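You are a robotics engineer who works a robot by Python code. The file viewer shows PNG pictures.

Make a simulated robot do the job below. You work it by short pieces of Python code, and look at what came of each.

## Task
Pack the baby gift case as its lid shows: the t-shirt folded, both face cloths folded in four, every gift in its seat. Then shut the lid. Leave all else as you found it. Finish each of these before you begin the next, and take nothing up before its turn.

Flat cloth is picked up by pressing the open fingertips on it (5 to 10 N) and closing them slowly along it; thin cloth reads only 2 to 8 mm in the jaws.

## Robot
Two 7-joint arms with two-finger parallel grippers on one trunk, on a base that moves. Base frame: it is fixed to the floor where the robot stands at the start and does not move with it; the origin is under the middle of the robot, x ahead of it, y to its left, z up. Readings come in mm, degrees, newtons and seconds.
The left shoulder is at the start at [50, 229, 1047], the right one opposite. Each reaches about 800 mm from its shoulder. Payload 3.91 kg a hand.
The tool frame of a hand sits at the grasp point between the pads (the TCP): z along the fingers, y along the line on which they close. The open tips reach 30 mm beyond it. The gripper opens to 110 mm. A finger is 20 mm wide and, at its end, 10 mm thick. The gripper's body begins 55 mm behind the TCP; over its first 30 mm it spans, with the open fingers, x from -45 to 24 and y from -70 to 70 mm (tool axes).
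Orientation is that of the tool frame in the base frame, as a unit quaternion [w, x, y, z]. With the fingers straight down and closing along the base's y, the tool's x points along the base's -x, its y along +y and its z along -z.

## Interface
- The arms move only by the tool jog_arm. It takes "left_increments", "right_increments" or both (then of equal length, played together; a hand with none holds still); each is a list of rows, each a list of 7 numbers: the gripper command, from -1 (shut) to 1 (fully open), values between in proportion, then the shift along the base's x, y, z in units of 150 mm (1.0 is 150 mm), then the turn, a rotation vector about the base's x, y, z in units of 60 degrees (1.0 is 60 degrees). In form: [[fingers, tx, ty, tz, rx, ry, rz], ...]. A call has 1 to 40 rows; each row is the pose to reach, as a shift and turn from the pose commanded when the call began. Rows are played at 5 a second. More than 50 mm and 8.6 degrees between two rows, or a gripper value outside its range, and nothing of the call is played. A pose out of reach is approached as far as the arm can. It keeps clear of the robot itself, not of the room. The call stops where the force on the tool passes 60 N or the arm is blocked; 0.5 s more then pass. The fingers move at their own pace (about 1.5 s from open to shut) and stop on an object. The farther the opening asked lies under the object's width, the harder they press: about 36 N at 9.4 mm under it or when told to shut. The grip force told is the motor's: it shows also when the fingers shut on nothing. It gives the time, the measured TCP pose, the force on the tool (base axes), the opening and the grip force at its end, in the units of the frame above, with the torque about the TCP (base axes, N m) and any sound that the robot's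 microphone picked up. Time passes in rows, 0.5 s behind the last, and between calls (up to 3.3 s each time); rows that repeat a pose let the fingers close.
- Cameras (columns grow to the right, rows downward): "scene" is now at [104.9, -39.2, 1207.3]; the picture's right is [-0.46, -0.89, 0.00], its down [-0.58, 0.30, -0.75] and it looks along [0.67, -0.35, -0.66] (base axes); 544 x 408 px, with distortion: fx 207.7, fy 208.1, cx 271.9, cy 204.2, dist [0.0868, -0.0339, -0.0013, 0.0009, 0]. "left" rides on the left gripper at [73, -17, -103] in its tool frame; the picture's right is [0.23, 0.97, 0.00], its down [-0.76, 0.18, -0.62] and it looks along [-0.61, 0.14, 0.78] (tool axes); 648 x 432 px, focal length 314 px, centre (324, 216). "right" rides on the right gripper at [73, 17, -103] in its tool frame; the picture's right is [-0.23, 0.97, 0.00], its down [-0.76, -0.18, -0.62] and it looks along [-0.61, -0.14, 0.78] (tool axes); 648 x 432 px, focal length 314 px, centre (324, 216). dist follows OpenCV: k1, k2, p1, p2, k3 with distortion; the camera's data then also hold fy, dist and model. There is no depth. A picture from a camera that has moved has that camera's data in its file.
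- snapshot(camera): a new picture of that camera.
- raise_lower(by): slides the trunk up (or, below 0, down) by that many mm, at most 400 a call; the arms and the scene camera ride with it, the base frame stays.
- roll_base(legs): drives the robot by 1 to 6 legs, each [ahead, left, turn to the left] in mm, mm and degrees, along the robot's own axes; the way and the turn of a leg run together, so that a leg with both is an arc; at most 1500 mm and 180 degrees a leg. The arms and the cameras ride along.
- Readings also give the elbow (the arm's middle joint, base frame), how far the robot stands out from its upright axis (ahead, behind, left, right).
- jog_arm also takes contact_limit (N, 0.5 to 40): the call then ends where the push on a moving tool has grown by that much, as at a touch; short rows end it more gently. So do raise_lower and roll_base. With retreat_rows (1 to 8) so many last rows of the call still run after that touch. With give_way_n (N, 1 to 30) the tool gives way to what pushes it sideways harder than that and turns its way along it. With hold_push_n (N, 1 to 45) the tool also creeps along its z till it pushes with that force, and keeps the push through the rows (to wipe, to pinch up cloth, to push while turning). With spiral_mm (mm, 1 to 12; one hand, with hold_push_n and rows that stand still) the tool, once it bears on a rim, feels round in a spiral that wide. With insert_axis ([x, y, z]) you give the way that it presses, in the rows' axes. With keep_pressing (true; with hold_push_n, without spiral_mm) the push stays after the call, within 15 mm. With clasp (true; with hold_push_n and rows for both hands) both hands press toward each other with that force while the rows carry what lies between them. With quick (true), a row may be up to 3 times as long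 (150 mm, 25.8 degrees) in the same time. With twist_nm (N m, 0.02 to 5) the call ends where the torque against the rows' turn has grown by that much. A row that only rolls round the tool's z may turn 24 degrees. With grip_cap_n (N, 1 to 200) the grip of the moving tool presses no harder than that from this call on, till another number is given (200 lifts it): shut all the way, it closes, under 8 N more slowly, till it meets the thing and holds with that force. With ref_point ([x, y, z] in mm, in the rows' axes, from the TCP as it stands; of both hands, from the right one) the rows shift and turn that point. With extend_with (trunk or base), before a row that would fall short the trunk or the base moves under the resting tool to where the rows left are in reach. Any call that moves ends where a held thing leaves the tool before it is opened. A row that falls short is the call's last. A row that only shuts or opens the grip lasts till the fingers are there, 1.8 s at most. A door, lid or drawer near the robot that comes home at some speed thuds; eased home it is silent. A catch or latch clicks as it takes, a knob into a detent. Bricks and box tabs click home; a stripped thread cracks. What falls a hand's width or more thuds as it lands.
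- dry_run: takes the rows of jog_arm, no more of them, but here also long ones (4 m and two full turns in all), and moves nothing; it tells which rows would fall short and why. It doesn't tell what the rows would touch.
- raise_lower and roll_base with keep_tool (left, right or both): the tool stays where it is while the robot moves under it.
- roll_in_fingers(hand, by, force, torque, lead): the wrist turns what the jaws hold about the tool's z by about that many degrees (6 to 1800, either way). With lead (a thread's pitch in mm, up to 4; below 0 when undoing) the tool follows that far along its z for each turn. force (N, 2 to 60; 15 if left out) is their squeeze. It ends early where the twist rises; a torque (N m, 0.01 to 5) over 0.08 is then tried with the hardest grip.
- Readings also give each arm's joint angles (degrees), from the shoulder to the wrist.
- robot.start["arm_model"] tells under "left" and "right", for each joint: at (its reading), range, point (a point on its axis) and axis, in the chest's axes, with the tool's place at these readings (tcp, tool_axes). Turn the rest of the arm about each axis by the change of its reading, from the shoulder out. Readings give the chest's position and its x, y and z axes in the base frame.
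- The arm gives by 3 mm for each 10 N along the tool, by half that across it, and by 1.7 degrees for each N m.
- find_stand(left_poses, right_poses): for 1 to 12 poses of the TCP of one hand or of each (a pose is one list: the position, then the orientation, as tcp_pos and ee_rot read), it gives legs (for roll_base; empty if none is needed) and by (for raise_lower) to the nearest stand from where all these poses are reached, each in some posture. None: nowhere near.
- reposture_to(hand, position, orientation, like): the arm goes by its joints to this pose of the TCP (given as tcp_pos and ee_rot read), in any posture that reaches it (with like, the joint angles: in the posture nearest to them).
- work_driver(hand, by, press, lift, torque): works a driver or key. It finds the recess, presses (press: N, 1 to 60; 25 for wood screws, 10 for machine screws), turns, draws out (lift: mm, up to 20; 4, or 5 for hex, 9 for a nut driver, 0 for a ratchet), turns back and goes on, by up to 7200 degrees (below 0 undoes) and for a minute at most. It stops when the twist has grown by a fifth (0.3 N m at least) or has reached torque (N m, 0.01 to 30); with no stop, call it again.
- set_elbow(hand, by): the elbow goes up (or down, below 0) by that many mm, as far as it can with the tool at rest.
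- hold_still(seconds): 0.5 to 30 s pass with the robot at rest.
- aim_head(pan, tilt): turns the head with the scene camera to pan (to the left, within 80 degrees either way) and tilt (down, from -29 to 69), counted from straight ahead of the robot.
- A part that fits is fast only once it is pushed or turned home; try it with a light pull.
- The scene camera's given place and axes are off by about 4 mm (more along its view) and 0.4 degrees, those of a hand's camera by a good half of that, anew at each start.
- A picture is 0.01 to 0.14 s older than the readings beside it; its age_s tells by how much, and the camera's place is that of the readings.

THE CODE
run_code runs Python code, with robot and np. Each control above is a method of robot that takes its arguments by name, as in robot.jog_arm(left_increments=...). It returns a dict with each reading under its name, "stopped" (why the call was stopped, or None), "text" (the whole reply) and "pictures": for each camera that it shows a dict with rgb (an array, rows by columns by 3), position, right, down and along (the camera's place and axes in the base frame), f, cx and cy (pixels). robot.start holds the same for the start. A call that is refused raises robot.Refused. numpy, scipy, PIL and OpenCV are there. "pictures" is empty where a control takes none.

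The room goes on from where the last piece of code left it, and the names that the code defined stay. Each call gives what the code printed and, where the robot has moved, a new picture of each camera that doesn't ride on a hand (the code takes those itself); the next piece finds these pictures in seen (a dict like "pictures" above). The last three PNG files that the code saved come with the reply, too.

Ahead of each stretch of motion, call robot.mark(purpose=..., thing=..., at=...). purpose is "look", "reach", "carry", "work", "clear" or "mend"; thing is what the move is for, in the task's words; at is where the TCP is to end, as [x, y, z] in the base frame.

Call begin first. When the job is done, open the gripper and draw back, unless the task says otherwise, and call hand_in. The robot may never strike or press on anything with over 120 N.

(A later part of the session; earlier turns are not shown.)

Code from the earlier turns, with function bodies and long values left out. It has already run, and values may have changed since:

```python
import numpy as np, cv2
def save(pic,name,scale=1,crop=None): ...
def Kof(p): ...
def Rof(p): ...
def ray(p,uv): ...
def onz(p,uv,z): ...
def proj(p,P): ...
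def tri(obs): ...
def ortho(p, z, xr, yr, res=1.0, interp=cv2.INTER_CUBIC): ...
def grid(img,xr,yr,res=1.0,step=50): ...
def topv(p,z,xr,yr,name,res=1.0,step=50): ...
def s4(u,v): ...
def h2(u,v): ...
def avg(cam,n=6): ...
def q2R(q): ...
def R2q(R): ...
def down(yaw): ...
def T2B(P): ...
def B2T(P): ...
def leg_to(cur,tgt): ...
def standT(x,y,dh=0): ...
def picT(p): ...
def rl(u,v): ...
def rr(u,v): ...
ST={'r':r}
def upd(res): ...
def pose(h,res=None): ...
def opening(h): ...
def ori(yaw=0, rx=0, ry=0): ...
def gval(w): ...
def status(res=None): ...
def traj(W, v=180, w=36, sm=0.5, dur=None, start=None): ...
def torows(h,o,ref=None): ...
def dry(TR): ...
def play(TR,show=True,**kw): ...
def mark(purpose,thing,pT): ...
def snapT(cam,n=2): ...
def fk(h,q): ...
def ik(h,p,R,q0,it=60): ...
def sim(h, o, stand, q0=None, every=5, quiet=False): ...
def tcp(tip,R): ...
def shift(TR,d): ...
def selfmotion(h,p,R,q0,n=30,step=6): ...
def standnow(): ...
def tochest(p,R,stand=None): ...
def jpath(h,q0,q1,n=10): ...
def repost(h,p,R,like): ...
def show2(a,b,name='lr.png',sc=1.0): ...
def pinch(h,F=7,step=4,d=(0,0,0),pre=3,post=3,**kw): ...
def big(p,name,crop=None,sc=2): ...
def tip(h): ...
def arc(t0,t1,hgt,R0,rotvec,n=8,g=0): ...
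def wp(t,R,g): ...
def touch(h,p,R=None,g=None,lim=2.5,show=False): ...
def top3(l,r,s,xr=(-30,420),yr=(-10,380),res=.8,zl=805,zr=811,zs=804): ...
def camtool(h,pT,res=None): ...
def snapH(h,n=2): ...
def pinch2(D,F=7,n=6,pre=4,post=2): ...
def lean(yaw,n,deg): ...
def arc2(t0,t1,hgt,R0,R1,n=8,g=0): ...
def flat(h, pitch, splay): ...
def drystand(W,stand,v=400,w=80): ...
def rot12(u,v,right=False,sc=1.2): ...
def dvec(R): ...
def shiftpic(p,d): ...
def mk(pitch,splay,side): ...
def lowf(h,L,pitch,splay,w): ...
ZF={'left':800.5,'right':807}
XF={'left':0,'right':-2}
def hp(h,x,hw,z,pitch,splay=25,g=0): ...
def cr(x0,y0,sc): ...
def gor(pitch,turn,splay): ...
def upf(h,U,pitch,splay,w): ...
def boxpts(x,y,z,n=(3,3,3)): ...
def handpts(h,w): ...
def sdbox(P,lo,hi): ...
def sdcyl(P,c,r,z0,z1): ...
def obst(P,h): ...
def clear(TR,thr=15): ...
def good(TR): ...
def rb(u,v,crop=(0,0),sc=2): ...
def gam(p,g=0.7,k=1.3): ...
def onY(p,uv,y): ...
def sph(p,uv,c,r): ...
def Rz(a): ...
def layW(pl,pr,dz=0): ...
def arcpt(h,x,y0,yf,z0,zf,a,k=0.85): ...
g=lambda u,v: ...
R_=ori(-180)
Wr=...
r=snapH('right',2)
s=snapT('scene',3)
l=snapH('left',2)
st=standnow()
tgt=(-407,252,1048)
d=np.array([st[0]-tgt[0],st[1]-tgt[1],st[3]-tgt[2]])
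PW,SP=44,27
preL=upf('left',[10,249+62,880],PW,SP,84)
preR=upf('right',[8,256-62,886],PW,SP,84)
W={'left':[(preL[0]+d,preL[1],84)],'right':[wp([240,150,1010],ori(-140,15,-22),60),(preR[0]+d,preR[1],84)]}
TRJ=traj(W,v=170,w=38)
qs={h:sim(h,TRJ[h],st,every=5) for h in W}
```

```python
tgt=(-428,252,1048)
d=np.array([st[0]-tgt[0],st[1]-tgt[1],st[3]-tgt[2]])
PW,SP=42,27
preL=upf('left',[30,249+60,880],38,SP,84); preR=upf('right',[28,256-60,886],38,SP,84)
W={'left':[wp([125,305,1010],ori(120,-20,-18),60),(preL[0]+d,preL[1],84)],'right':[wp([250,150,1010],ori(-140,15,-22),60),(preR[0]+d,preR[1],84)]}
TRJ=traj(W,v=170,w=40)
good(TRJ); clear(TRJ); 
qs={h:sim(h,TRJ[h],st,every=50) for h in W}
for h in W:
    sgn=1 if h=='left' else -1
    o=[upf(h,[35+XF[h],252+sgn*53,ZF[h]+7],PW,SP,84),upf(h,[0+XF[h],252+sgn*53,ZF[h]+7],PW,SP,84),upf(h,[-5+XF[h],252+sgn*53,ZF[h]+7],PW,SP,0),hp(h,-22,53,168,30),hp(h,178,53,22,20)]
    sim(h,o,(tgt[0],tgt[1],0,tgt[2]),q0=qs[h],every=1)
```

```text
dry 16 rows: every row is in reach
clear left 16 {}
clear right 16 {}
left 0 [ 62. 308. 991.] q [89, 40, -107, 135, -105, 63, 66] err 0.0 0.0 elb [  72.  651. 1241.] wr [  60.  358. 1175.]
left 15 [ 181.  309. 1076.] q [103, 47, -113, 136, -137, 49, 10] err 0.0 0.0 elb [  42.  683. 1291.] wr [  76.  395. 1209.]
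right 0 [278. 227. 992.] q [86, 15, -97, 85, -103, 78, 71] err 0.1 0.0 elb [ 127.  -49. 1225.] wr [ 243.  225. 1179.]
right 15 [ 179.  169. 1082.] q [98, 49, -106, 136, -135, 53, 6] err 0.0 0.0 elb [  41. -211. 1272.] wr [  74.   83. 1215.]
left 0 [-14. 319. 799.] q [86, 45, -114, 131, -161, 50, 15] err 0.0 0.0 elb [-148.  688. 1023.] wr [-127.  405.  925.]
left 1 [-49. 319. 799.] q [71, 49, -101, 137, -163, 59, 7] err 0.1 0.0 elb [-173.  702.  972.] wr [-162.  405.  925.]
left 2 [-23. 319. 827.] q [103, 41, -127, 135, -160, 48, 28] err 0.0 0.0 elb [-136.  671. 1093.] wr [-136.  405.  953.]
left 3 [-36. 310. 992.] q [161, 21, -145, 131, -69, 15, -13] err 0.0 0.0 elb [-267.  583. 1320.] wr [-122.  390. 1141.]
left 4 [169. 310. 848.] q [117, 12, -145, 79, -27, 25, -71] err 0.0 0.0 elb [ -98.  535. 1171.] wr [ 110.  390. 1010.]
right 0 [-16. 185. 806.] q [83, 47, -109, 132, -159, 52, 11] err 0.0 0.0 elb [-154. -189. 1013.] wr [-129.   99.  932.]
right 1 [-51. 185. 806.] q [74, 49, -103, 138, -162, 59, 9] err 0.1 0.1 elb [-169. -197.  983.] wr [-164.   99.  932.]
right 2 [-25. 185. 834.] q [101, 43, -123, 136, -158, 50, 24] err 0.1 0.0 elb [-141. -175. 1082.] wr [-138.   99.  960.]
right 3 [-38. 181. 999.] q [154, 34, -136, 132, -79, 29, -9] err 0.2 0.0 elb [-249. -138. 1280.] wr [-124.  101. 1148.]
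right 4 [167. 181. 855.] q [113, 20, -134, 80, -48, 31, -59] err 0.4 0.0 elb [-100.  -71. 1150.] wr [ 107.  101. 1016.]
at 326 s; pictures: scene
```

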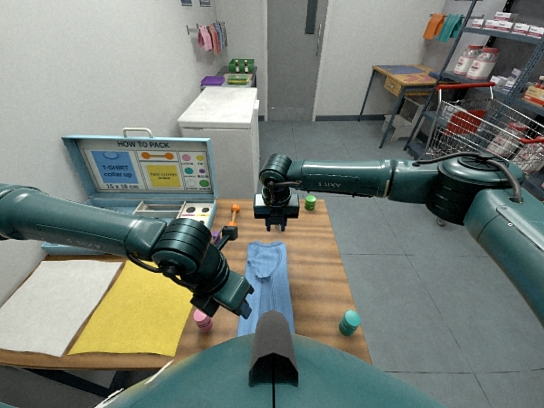

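```python
mark('reach','t-shirt',preL[0])
res=play(TRJ,show=False)
assert not res['stopped']
res=upd(robot.roll_base(legs=[leg_to(ST['r']['robot x, y, heading'],standT(-428,249,0))])); status()
assert not res['stopped']
print(tip('left'),tip('right'))
res=upd(robot.raise_lower(by=-200)); status()
l=snapH('left',2);r=snapH('right',2);s=snapT('scene',3)
show2(l,r,sc=1.2); top3(l,r,s,xr=(-30,400),yr=(100,400),res=0.6,zl=805,zr=812,zs=807)
```

```text
t 331.6 stopped None
left p [ -21.1  322.2 1076.3] z [ 0.55 -0.45 -0.7 ] y [-0.79  0.   -0.62] F [ 0.   0.6 -0.7] open 83.1 gf 0.1 elb [-159.  696. 1292.] q [103, 47, -113, 136, -138, 49, 10]
right p [ -23.5  181.9 1081.6] z [ 0.55  0.46 -0.7 ] y [ 0.79 -0.01  0.61] F [ 0.3 -0.6 -0.6] open 82.8 gf 0.2 elb [-163. -198. 1270.] q [97, 49, -106, 136, -135, 53, 6]
base [-430.  254.] 0.5 chest z 1249.0 out [470.0, 300.0, 510.0, 520.0]
  >> stops so far: 1, the hardest at 68 N
[  -4.62766348  308.61201692 1055.25644618] [  -7.00533759  195.55360373 1060.56228123]
t 334.8 stopped None
left p [-20.8 322.2 877.1] z [ 0.55 -0.45 -0.7 ] y [-0.79  0.   -0.62] F [ 0.   0.6 -0.5] open 83.1 gf 0.1 elb [-158.  696. 1092.] q [103, 47, -113, 136, -138, 49, 10]
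right p [-23.8 181.9 882.1] z [ 0.55  0.46 -0.7 ] y [ 0.79 -0.01  0.61] F [ 0.3 -0.5 -0.8] open 82.8 gf 0.0 elb [-163. -198. 1071.] q [97, 49, -106, 136, -135, 53, 6]
base [-431.  254.] 0.5 chest z 1049.9 out [470.0, 300.0, 510.0, 520.0]
  >> stops so far: 1, the hardest at 68 N
at 335 s; pictures: scene, lr.png, top.png
```

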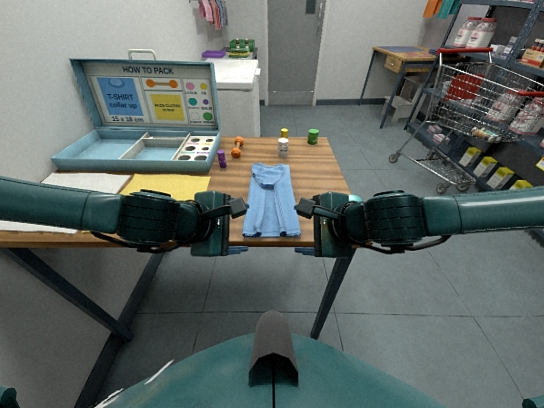

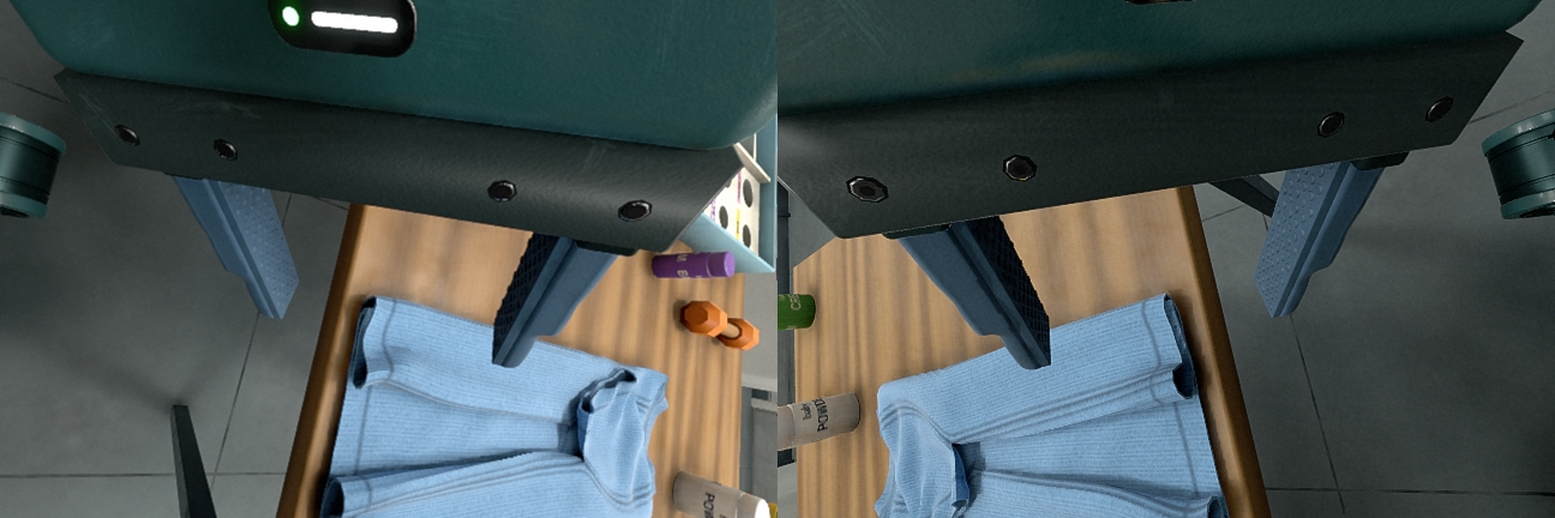

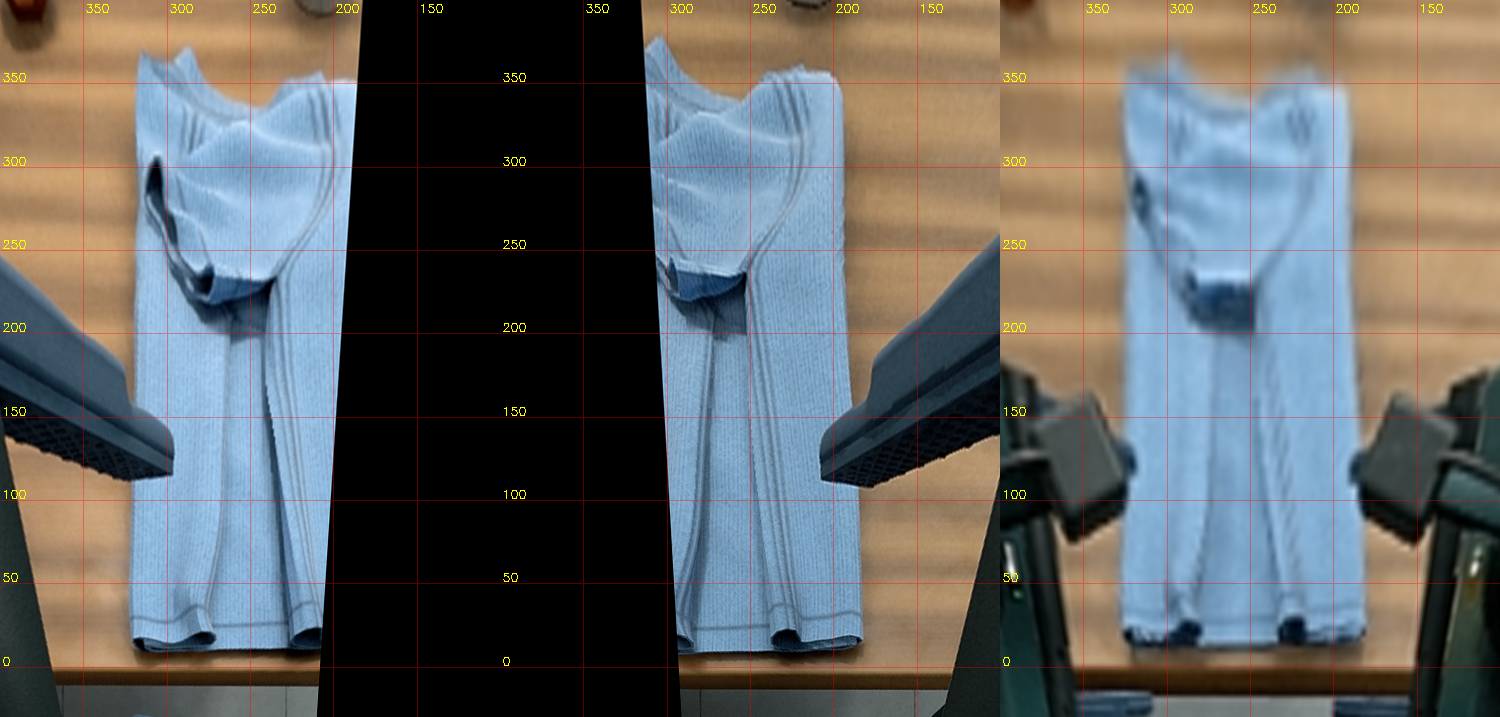

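```python
YC={'left':248,'right':257}
def U(h,x,z,w,hw=53,p=PW): 
    sg=1 if h=='left' else -1
    return upf(h,[x+XF[h],YC[h]+sg*hw,ZF[h]+z],p,SP,w)
W={h:[U(h,36,25,84),U(h,37,7,84)] for h in ('left','right')}
TRJ=traj(W,v=[110,40],sm=0.3)
if good(TRJ):
    clear(TRJ,25); play(TRJ)
l=snapH('left',2);r=snapH('right',2); show2(l,r,sc=1.2)
```

```text
dry 7 rows: every row is in reach
clear left 7 {('fing', 'table'): (3.6, 7)}
clear right 7 {('fing', 'table'): (3.6, 7)}
t 337.1 stopped None
left p [-11.8 314.3 798.7] z [ 0.6  -0.46 -0.66] y [-0.74  0.   -0.67] F [-0.4  0.9  1.6] open 83.4 gf 0.5 elb [-144.  683. 1028.] q [87, 44, -115, 130, -161, 50, 16]
right p [-14.2 190.5 806.1] z [ 0.6   0.46 -0.66] y [ 0.74 -0.    0.67] F [ 0.6 -0.2  1.7] open 83.1 gf 0.9 elb [-152. -185. 1013.] q [83, 45, -109, 131, -159, 52, 12]
base [-431.  254.] 0.5 chest z 1048.0 out [480.0, 300.0, 500.0, 500.0]
  >> left joints allow a turn about the tool's z of: [200.0, -240.0]
  >> right joints allow a turn about the tool's z of: [240.0, -200.0]
  >> stops so far: 1, the hardest at 68 N
at 337 s; pictures: scene, lr.png
```

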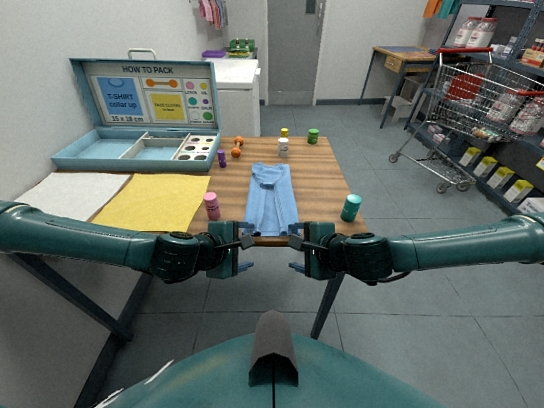

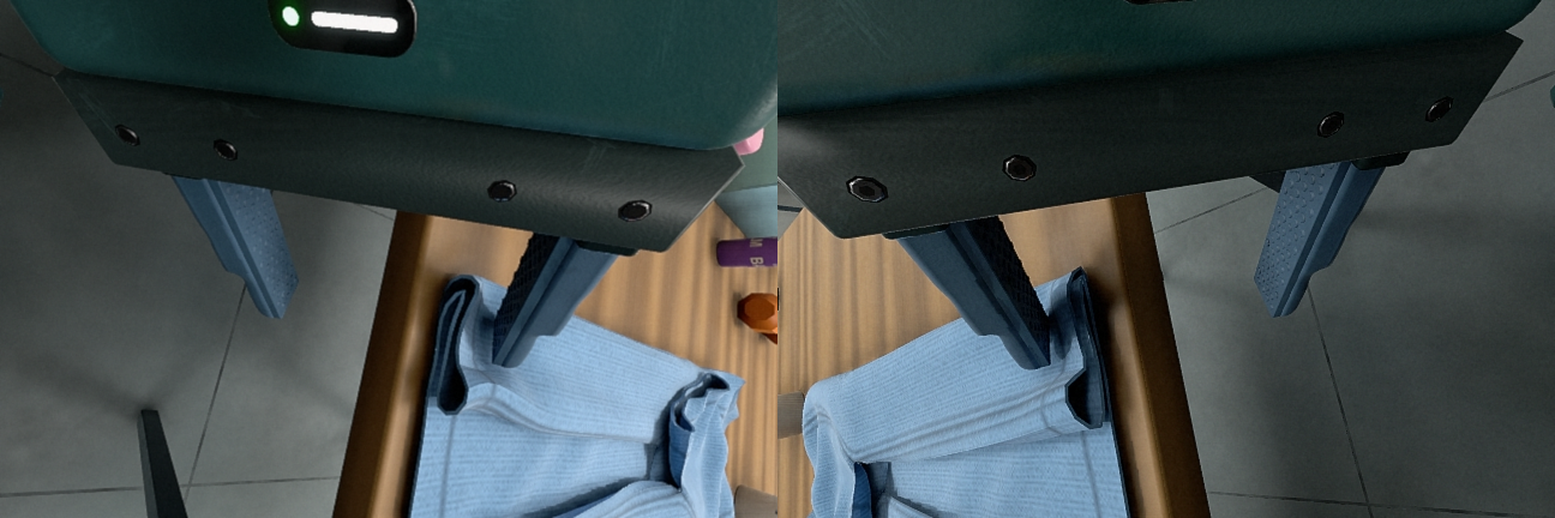

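```python
W={h:[U(h,33,6.4,84),U(h,3,6.4,76,p=41)] for h in ('left','right')}
TRJ=traj(W,v=50,sm=0.3)
if good(TRJ):
    clear(TRJ,25); mark('work','t-shirt',W['left'][-1][0]); play(TRJ)
l=snapH('left',2);r=snapH('right',2);s=snapT('scene',3); show2(l,r,sc=1.2); top3(l,r,s,xr=(-60,400),yr=(100,400),res=0.6,zl=805,zr=812,zs=807)
```

```text
dry 5 rows: every row is in reach
clear left 5 {('fing', 'table'): (3.0, 5)}
clear right 5 {('fing', 'table'): (3.0, 5)}
t 338.4 stopped None
left p [-43.6 315.5 801.8] z [ 0.58 -0.46 -0.67] y [-0.75  0.   -0.66] F [0.5 0.3 0.7] open 77.2 gf 0.6 elb [-147.  687. 1027.] q [87, 45, -116, 136, -163, 54, 19]
right p [-45.  189.8 808.4] z [ 0.59  0.45 -0.67] y [0.75 0.   0.66] F [ 1.3 -0.4  1.6] open 77.2 gf 0.8 elb [-156. -188. 1008.] q [82, 46, -109, 137, -160, 57, 13]
base [-431.  254.] 0.5 chest z 1047.6 out [440.0, 300.0, 500.0, 510.0]
  >> left joints allow a turn about the tool's z of: [190.0, -240.0]
  >> right joints allow a turn about the tool's z of: [240.0, -200.0]
  >> stops so far: 1, the hardest at 68 N
at 339 s; pictures: scene, lr.png, top.png
```

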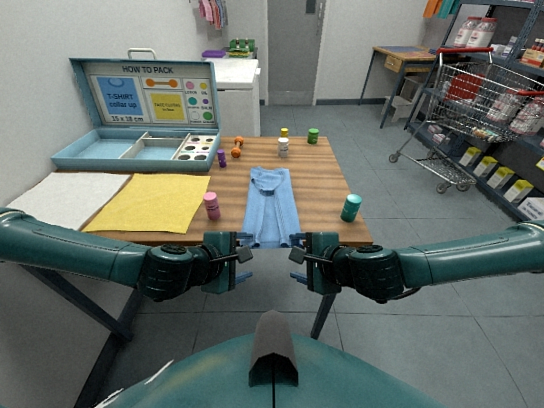

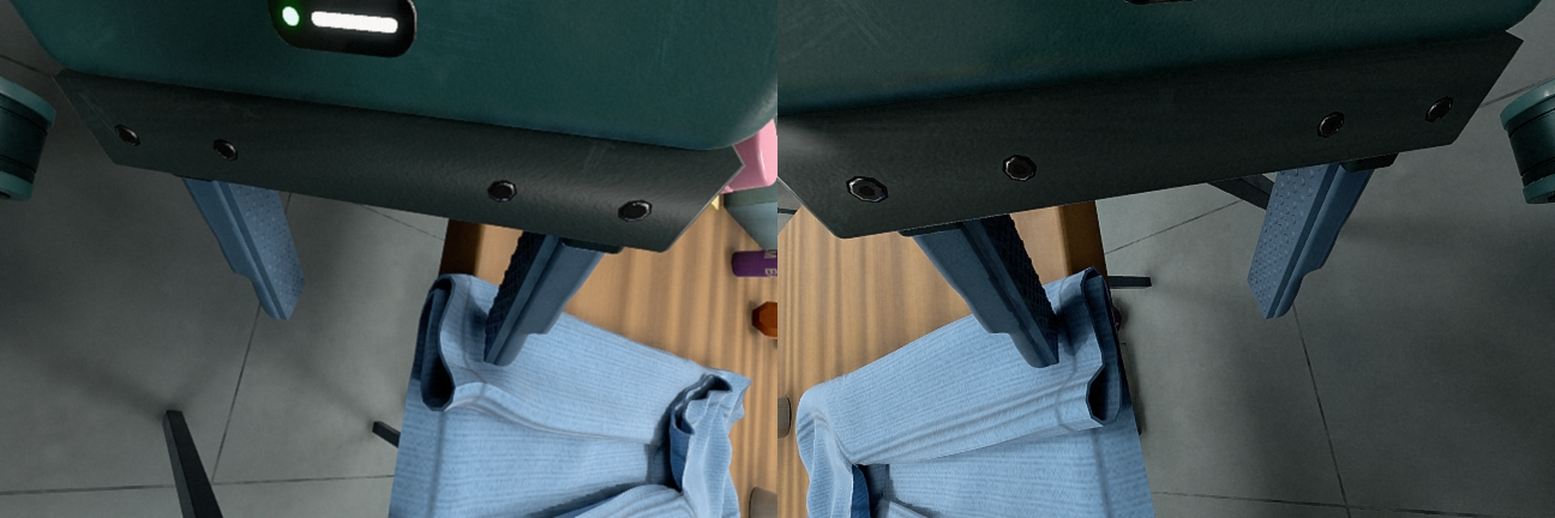

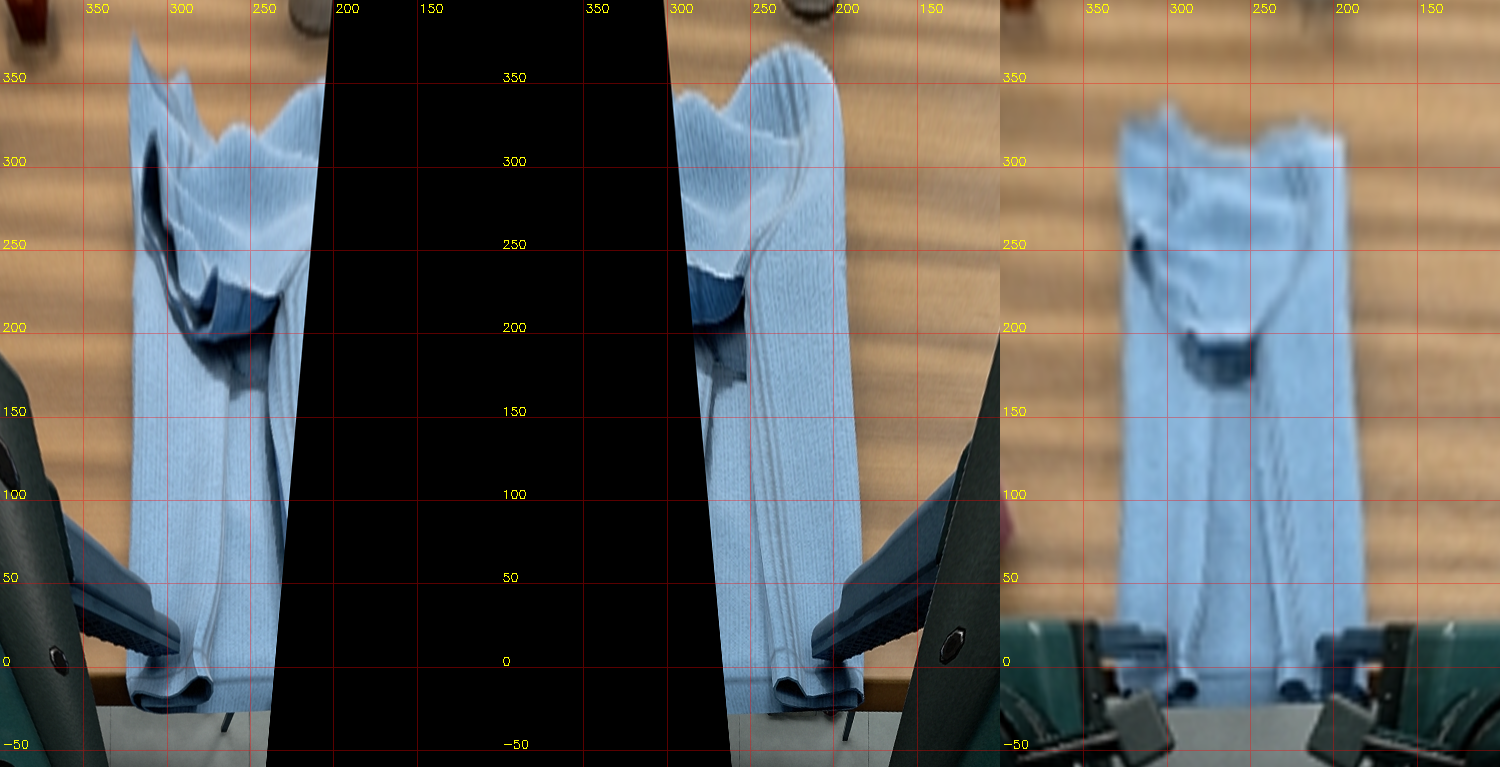

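```python
W={h:[U(h,-6,7.5,52,p=41),U(h,-7,8,0,p=41),U(h,-7,9,0,p=41)] for h in ('left','right')}
TRJ=traj(W,v=50,sm=0.2,dur=[0.45,1.0,0.5])
assert good(TRJ); clear(TRJ,25); res=play(TRJ)
assert not res['stopped']
l=snapH('left',2);r=snapH('right',2); show2(l,r,sc=1.2)
```

```text
dry 11 rows: every row is in reach
clear left 11 {('fing', 'table'): (2.9, 1)}
clear right 11 {('fing', 'table'): (3.2, 1)}
t 346.2 stopped None
left p [-24.4 313.9 829.5] z [ 0.58 -0.45 -0.68] y [-0.76 -0.   -0.65] F [ 0.2  0.7 -0.9] open 0.3 gf 0.1 elb [-145.  685. 1050.] q [92, 45, -114, 134, -154, 53, 16]
right p [-26.8 190.9 835. ] z [ 0.58  0.45 -0.68] y [0.76 0.   0.65] F [ 0.1 -0.2 -1. ] open 1.9 gf 35.9 elb [-153. -187. 1034.] q [88, 46, -108, 135, -151, 54, 10]
base [-431.  254.] 0.5 chest z 1049.2 out [440.0, 300.0, 500.0, 510.0]
  >> left joints allow a turn about the tool's z of: [210.0, -240.0]
  >> right joints allow a turn about the tool's z of: [240.0, -220.0]
  >> stops so far: 1, the hardest at 68 N
at 346 s; pictures: scene, lr.png
```

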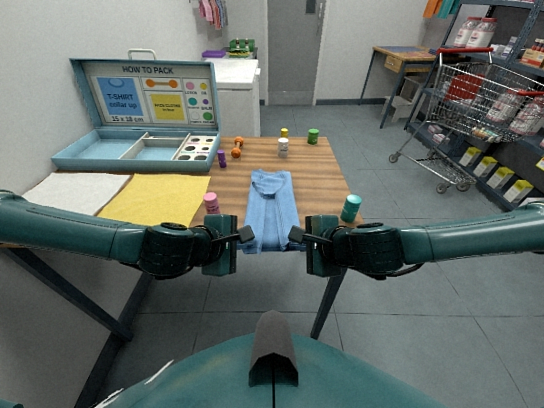

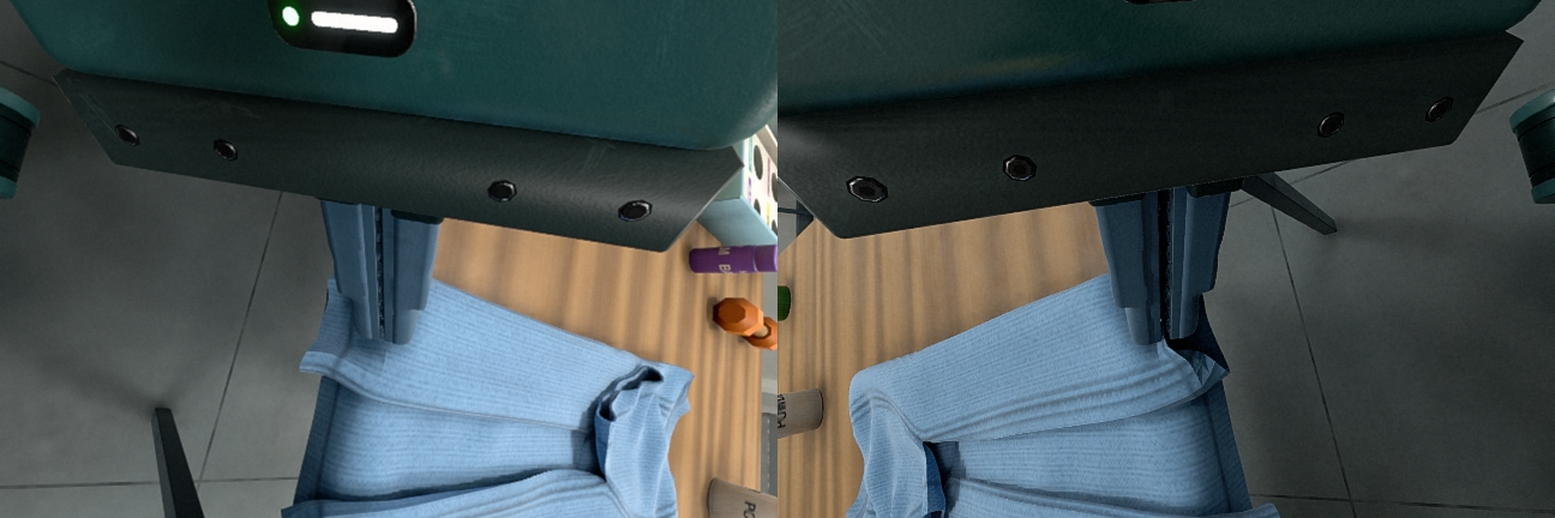

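```python
l=snapH('left',3);r=snapH('right',3);s=snapT('scene',4)
big(l,'l.png',crop=(200,190,440,432),sc=4); big(r,'r.png',crop=(220,190,460,432),sc=4); save(s,'s.png',12,crop=(230,205,315,275))
```

```text
at 346 s; pictures: l.png, r.png, s.png
```

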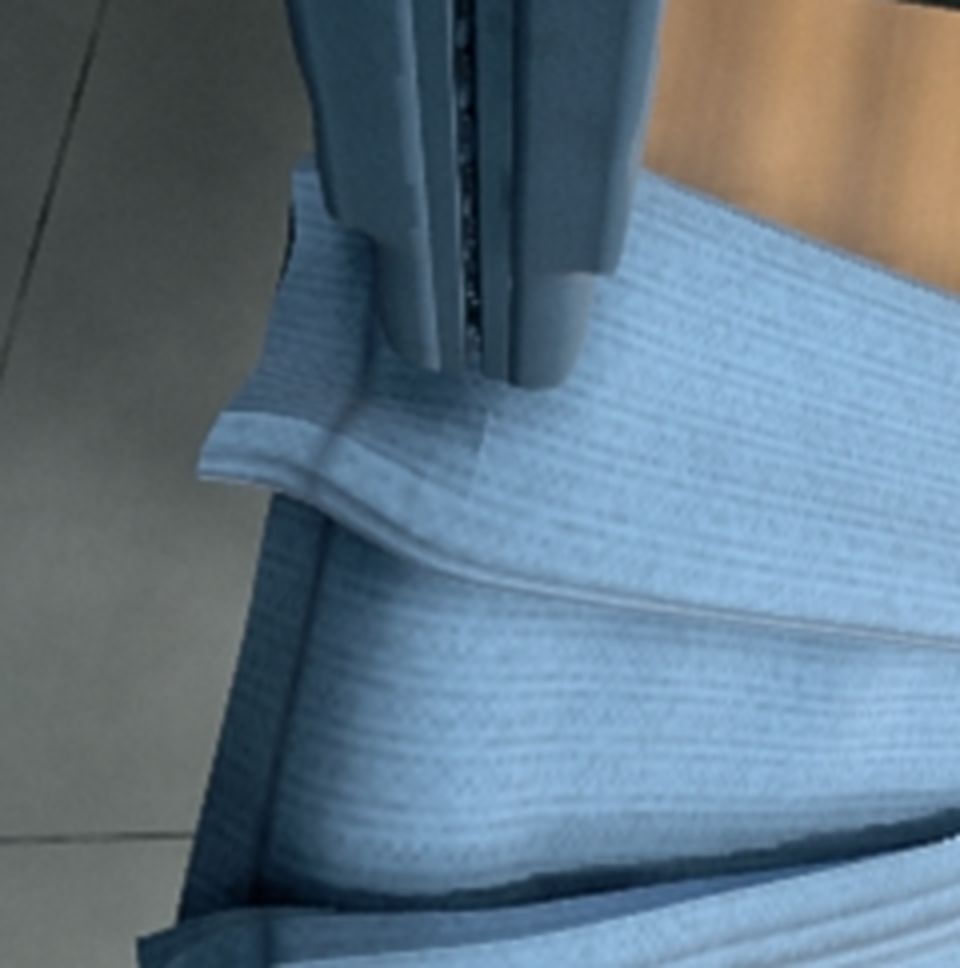

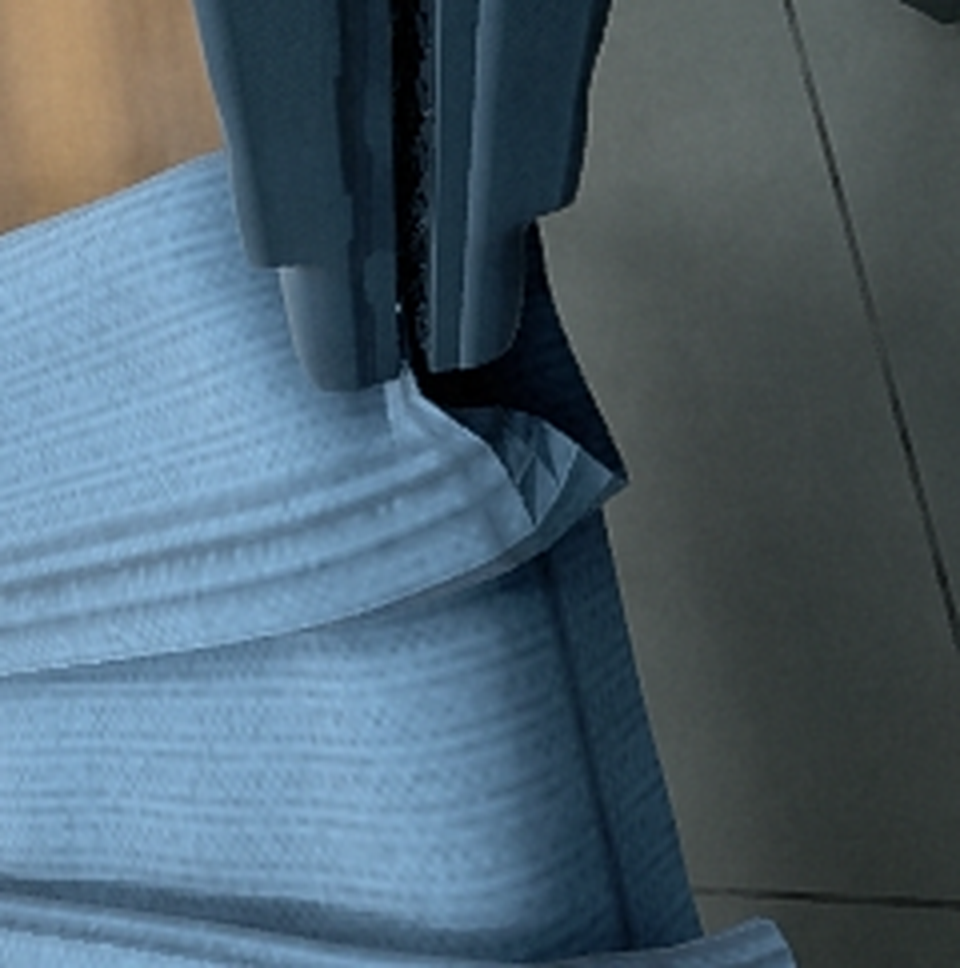

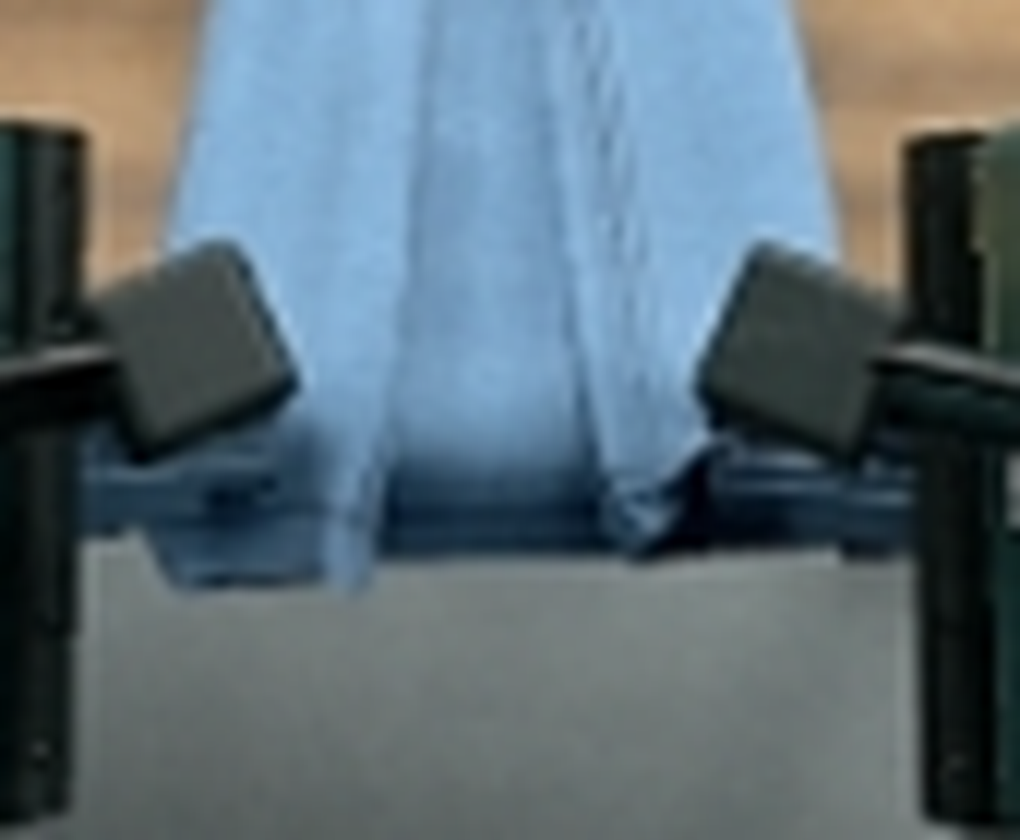

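```python
def L(h,x,z,w,hw=53,p=PW): 
    sg=1 if h=='left' else -1
    return lowf(h,[x+XF[h],YC[h]+sg*hw,ZF[h]+z],p,SP,w)
W={h:[L(h,-8,11,20,p=41),L(h,-22,28,40,p=40),L(h,-45,20,66,p=40)] for h in ('left','right')}
TRJ=traj(W,v=70,sm=0.25,dur=[0.5,None,None])
assert good(TRJ); clear(TRJ,25); mark('mend','t-shirt',W['left'][-1][0]); res=play(TRJ)
l=snapH('left',3);r=snapH('right',3);s=snapT('scene',4); show2(l,r,sc=1.2); save(s,'s.png',12,crop=(230,205,315,275))
```

```text
dry 8 rows: every row is in reach
clear left 8 {('fing', 'table'): (6.7, 1)}
clear right 8 {('fing', 'table'): (6.3, 1)}
t 348.2 stopped None
left p [-36.5 314.8 862. ] z [ 0.57 -0.46 -0.68] y [-0.77 -0.   -0.64] F [ 0.2  0.4 -0.8] open 66.0 gf 0.1 elb [-152.  691. 1072.] q [98, 46, -112, 138, -146, 54, 15]
right p [-38.3 190.3 869.2] z [ 0.57  0.46 -0.68] y [ 0.76 -0.    0.65] F [ 0.6 -0.4 -0.7] open 66.3 gf 0.0 elb [-157. -192. 1052.] q [92, 47, -105, 139, -144, 57, 9]
base [-431.  254.] 0.5 chest z 1048.8 out [450.0, 300.0, 510.0, 510.0]
  >> left joints allow a turn about the tool's z of: [220.0, -240.0]
  >> right joints allow a turn about the tool's z of: [240.0, -230.0]
  >> stops so far: 1, the hardest at 68 N
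at 349 s; pictures: scene, lr.png, s.png
```

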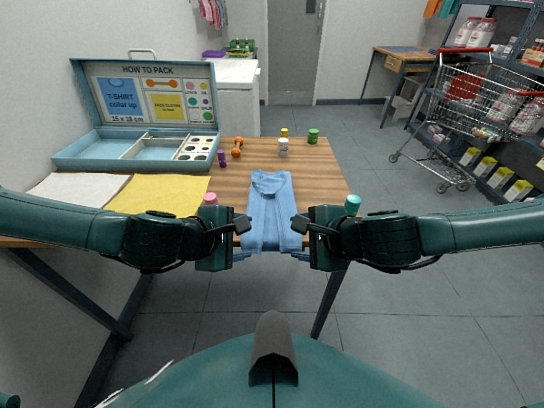

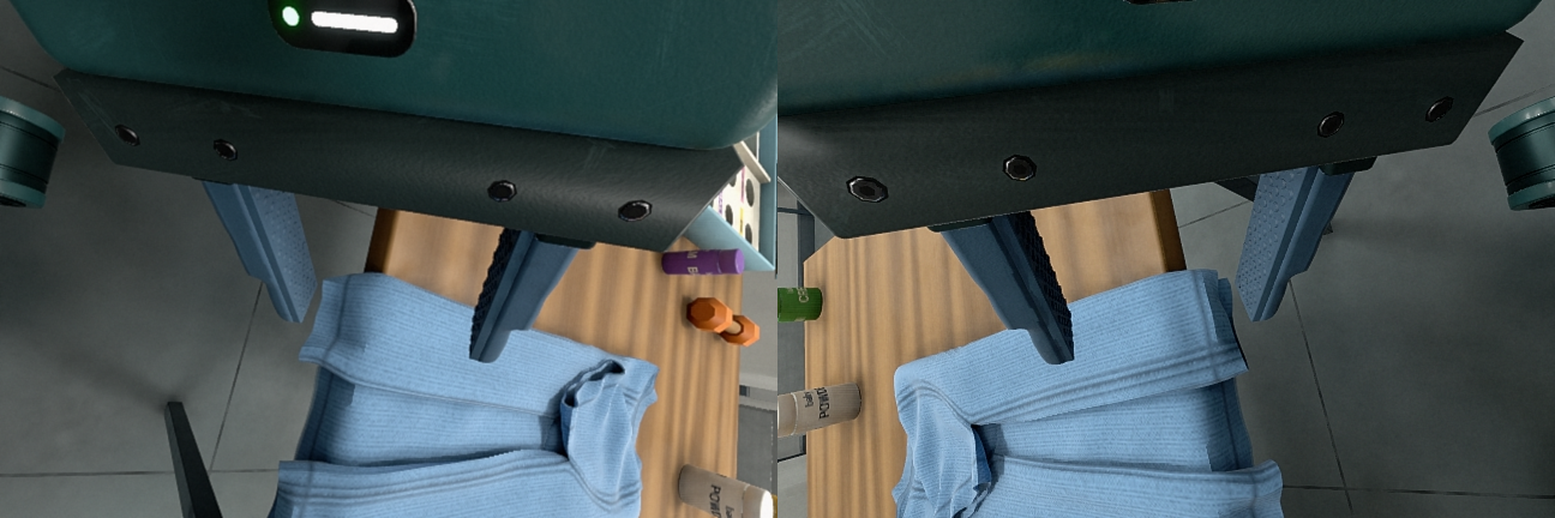

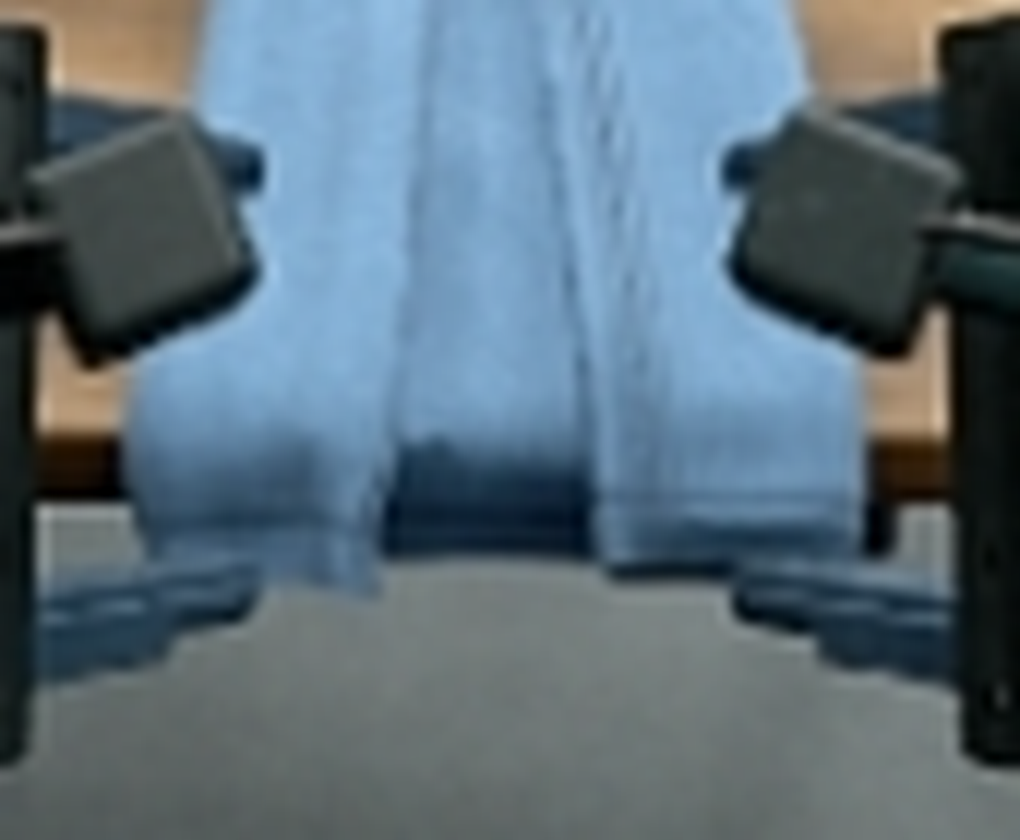

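```python
big(l,'l.png',crop=(200,210,400,432),sc=4.5); big(r,'r.png',crop=(280,210,480,432),sc=4.5)
f=cr(230,205,12)
g1=lambda u,v:rot12(u,v); g2=lambda u,v:rot12(u,v,True)
print('L flap corner',tri([(l,g1(300,360)),(s,f(378,597))]))
print('R flap corner',tri([(r,g2(1249,366)),(s,f(605,575))]))
for v in (380,420,450):
    print(onY(l,g1({380:316,420:304,450:297}[v],v),250).round(1))
for z in (800,790,780,770): print(z,onz(s,f(490,557),z).round(1),onz(s,f(160,560),z).round(1),onz(s,f(875,555),z).round(1))
print('edge',onz(s,f(80,440),803),onz(s,f(80,503),783))
```

```text
L flap corner (array([-37.27682175, 276.17569548, 804.54613472]), [array([0.8, 1.8]), array([ 0.4, -0.3])])
R flap corner (array([-35.33826547, 233.56461782, 807.37256453]), [array([ 0.2, -0.5]), array([0.1, 0.1])])
[ 21.6 250.  703.2]
[-28.7 250.  806.5]
[-45.4 250.  842.4]
800 [-25.8 255.7 800. ] [-26.3 320.  800. ] [-25.2 180.7 800. ]
790 [-18.7 255.8 790. ] [-19.2 321.7 790. ] [-18.  178.9 790. ]
780 [-11.6 255.9 780. ] [-12.1 323.4 780. ] [-10.9 177.1 780. ]
770 [ -4.5 256.  770. ] [ -5. 325. 770.] [ -3.8 175.4 770. ]
edge [4.40339477e-01 3.38713928e+02 8.03000000e+02] [-1.29404618e-01  3.40871228e+02  7.83000000e+02]
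at 349 s; pictures: l.png, r.png
```

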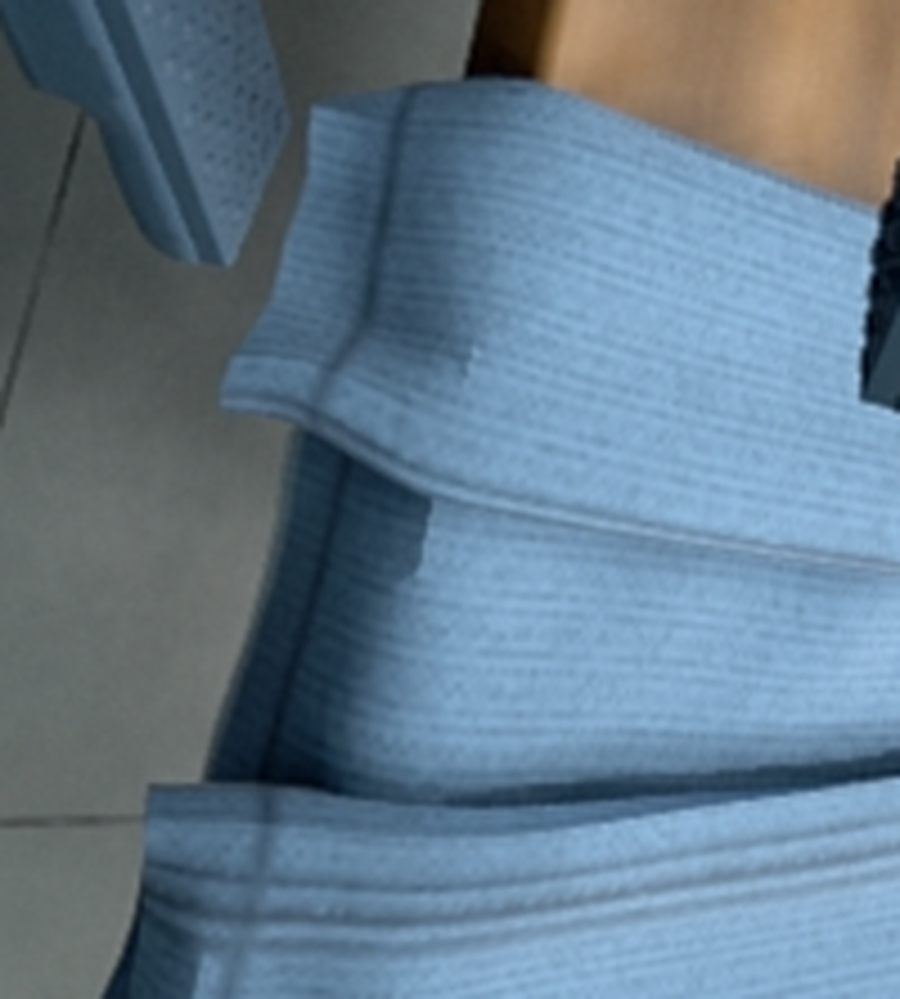

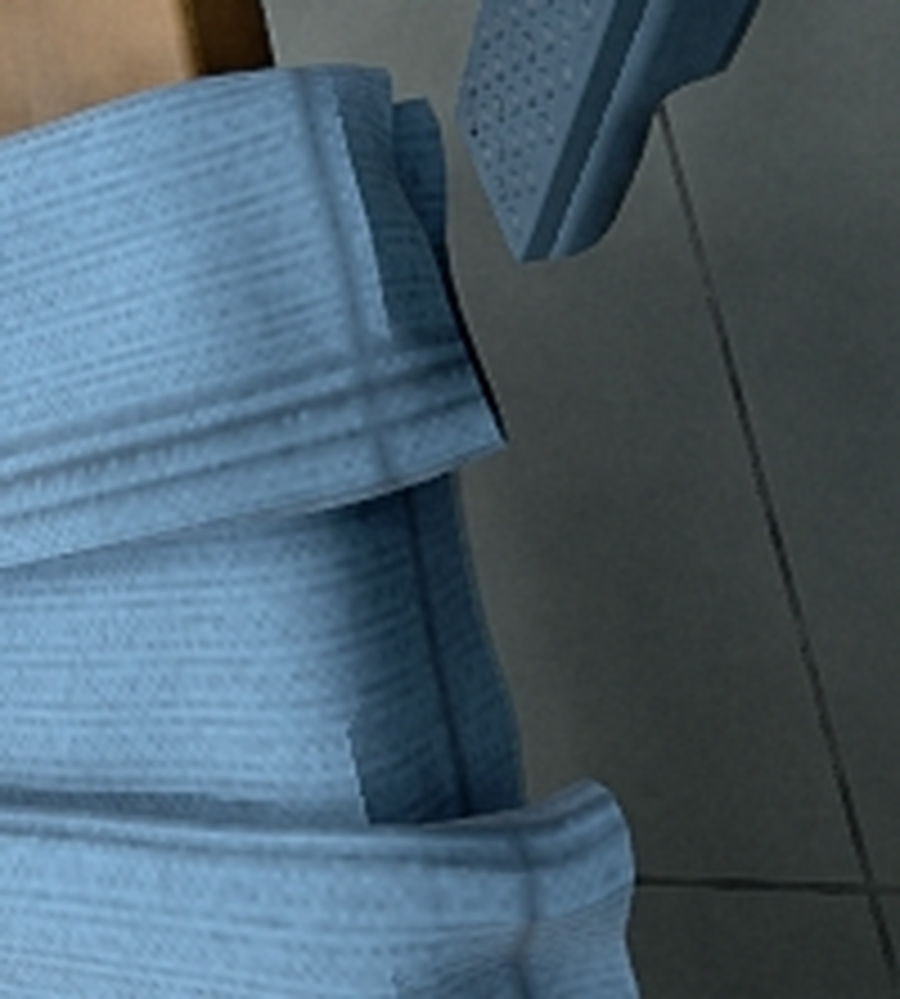

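```python
W={h:[U(h,14,22,96),U(h,14,6.4,96),U(h,26,6.4,96),U(h,30,19,96),L(h,-14,-45,96)] for h in ('left','right')}
TRJ=traj(W,v=[100,45,40,50,70],sm=0.25)
assert good(TRJ); clear(TRJ,25); res=play(TRJ)
l=snapH('left',3);r=snapH('right',3);s=snapT('scene',4); show2(l,r,sc=1.2); save(s,'s.png',12,crop=(230,205,315,275))
```

```text
dry 11 rows: every row is in reach
clear left 11 {('fing', 'table'): (3.0, 6)}
clear right 11 {('fing', 'table'): (3.0, 6)}
t 351.9 stopped None
left p [  4.1 314.3 807.7] z [ 0.59 -0.46 -0.66] y [-0.74 -0.   -0.67] F [ 0.1  0.6 -0.6] open 95.8 gf 0.1 elb [-147.  686. 1024.] q [85, 45, -110, 128, -156, 48, 11]
right p [  1.7 190.6 813.9] z [ 0.59  0.45 -0.67] y [0.75 0.   0.66] F [ 0.2 -0.3 -1.1] open 95.8 gf 0.1 elb [-148. -181. 1025.] q [86, 45, -109, 128, -154, 50, 10]
base [-431.  254.] 0.5 chest z 1050.0 out [500.0, 300.0, 500.0, 500.0]
  >> left joints allow a turn about the tool's z of: [200.0, -250.0]
  >> right joints allow a turn about the tool's z of: [240.0, -210.0]
  >> stops so far: 1, the hardest at 68 N
at 352 s; pictures: scene, lr.png, s.png
```

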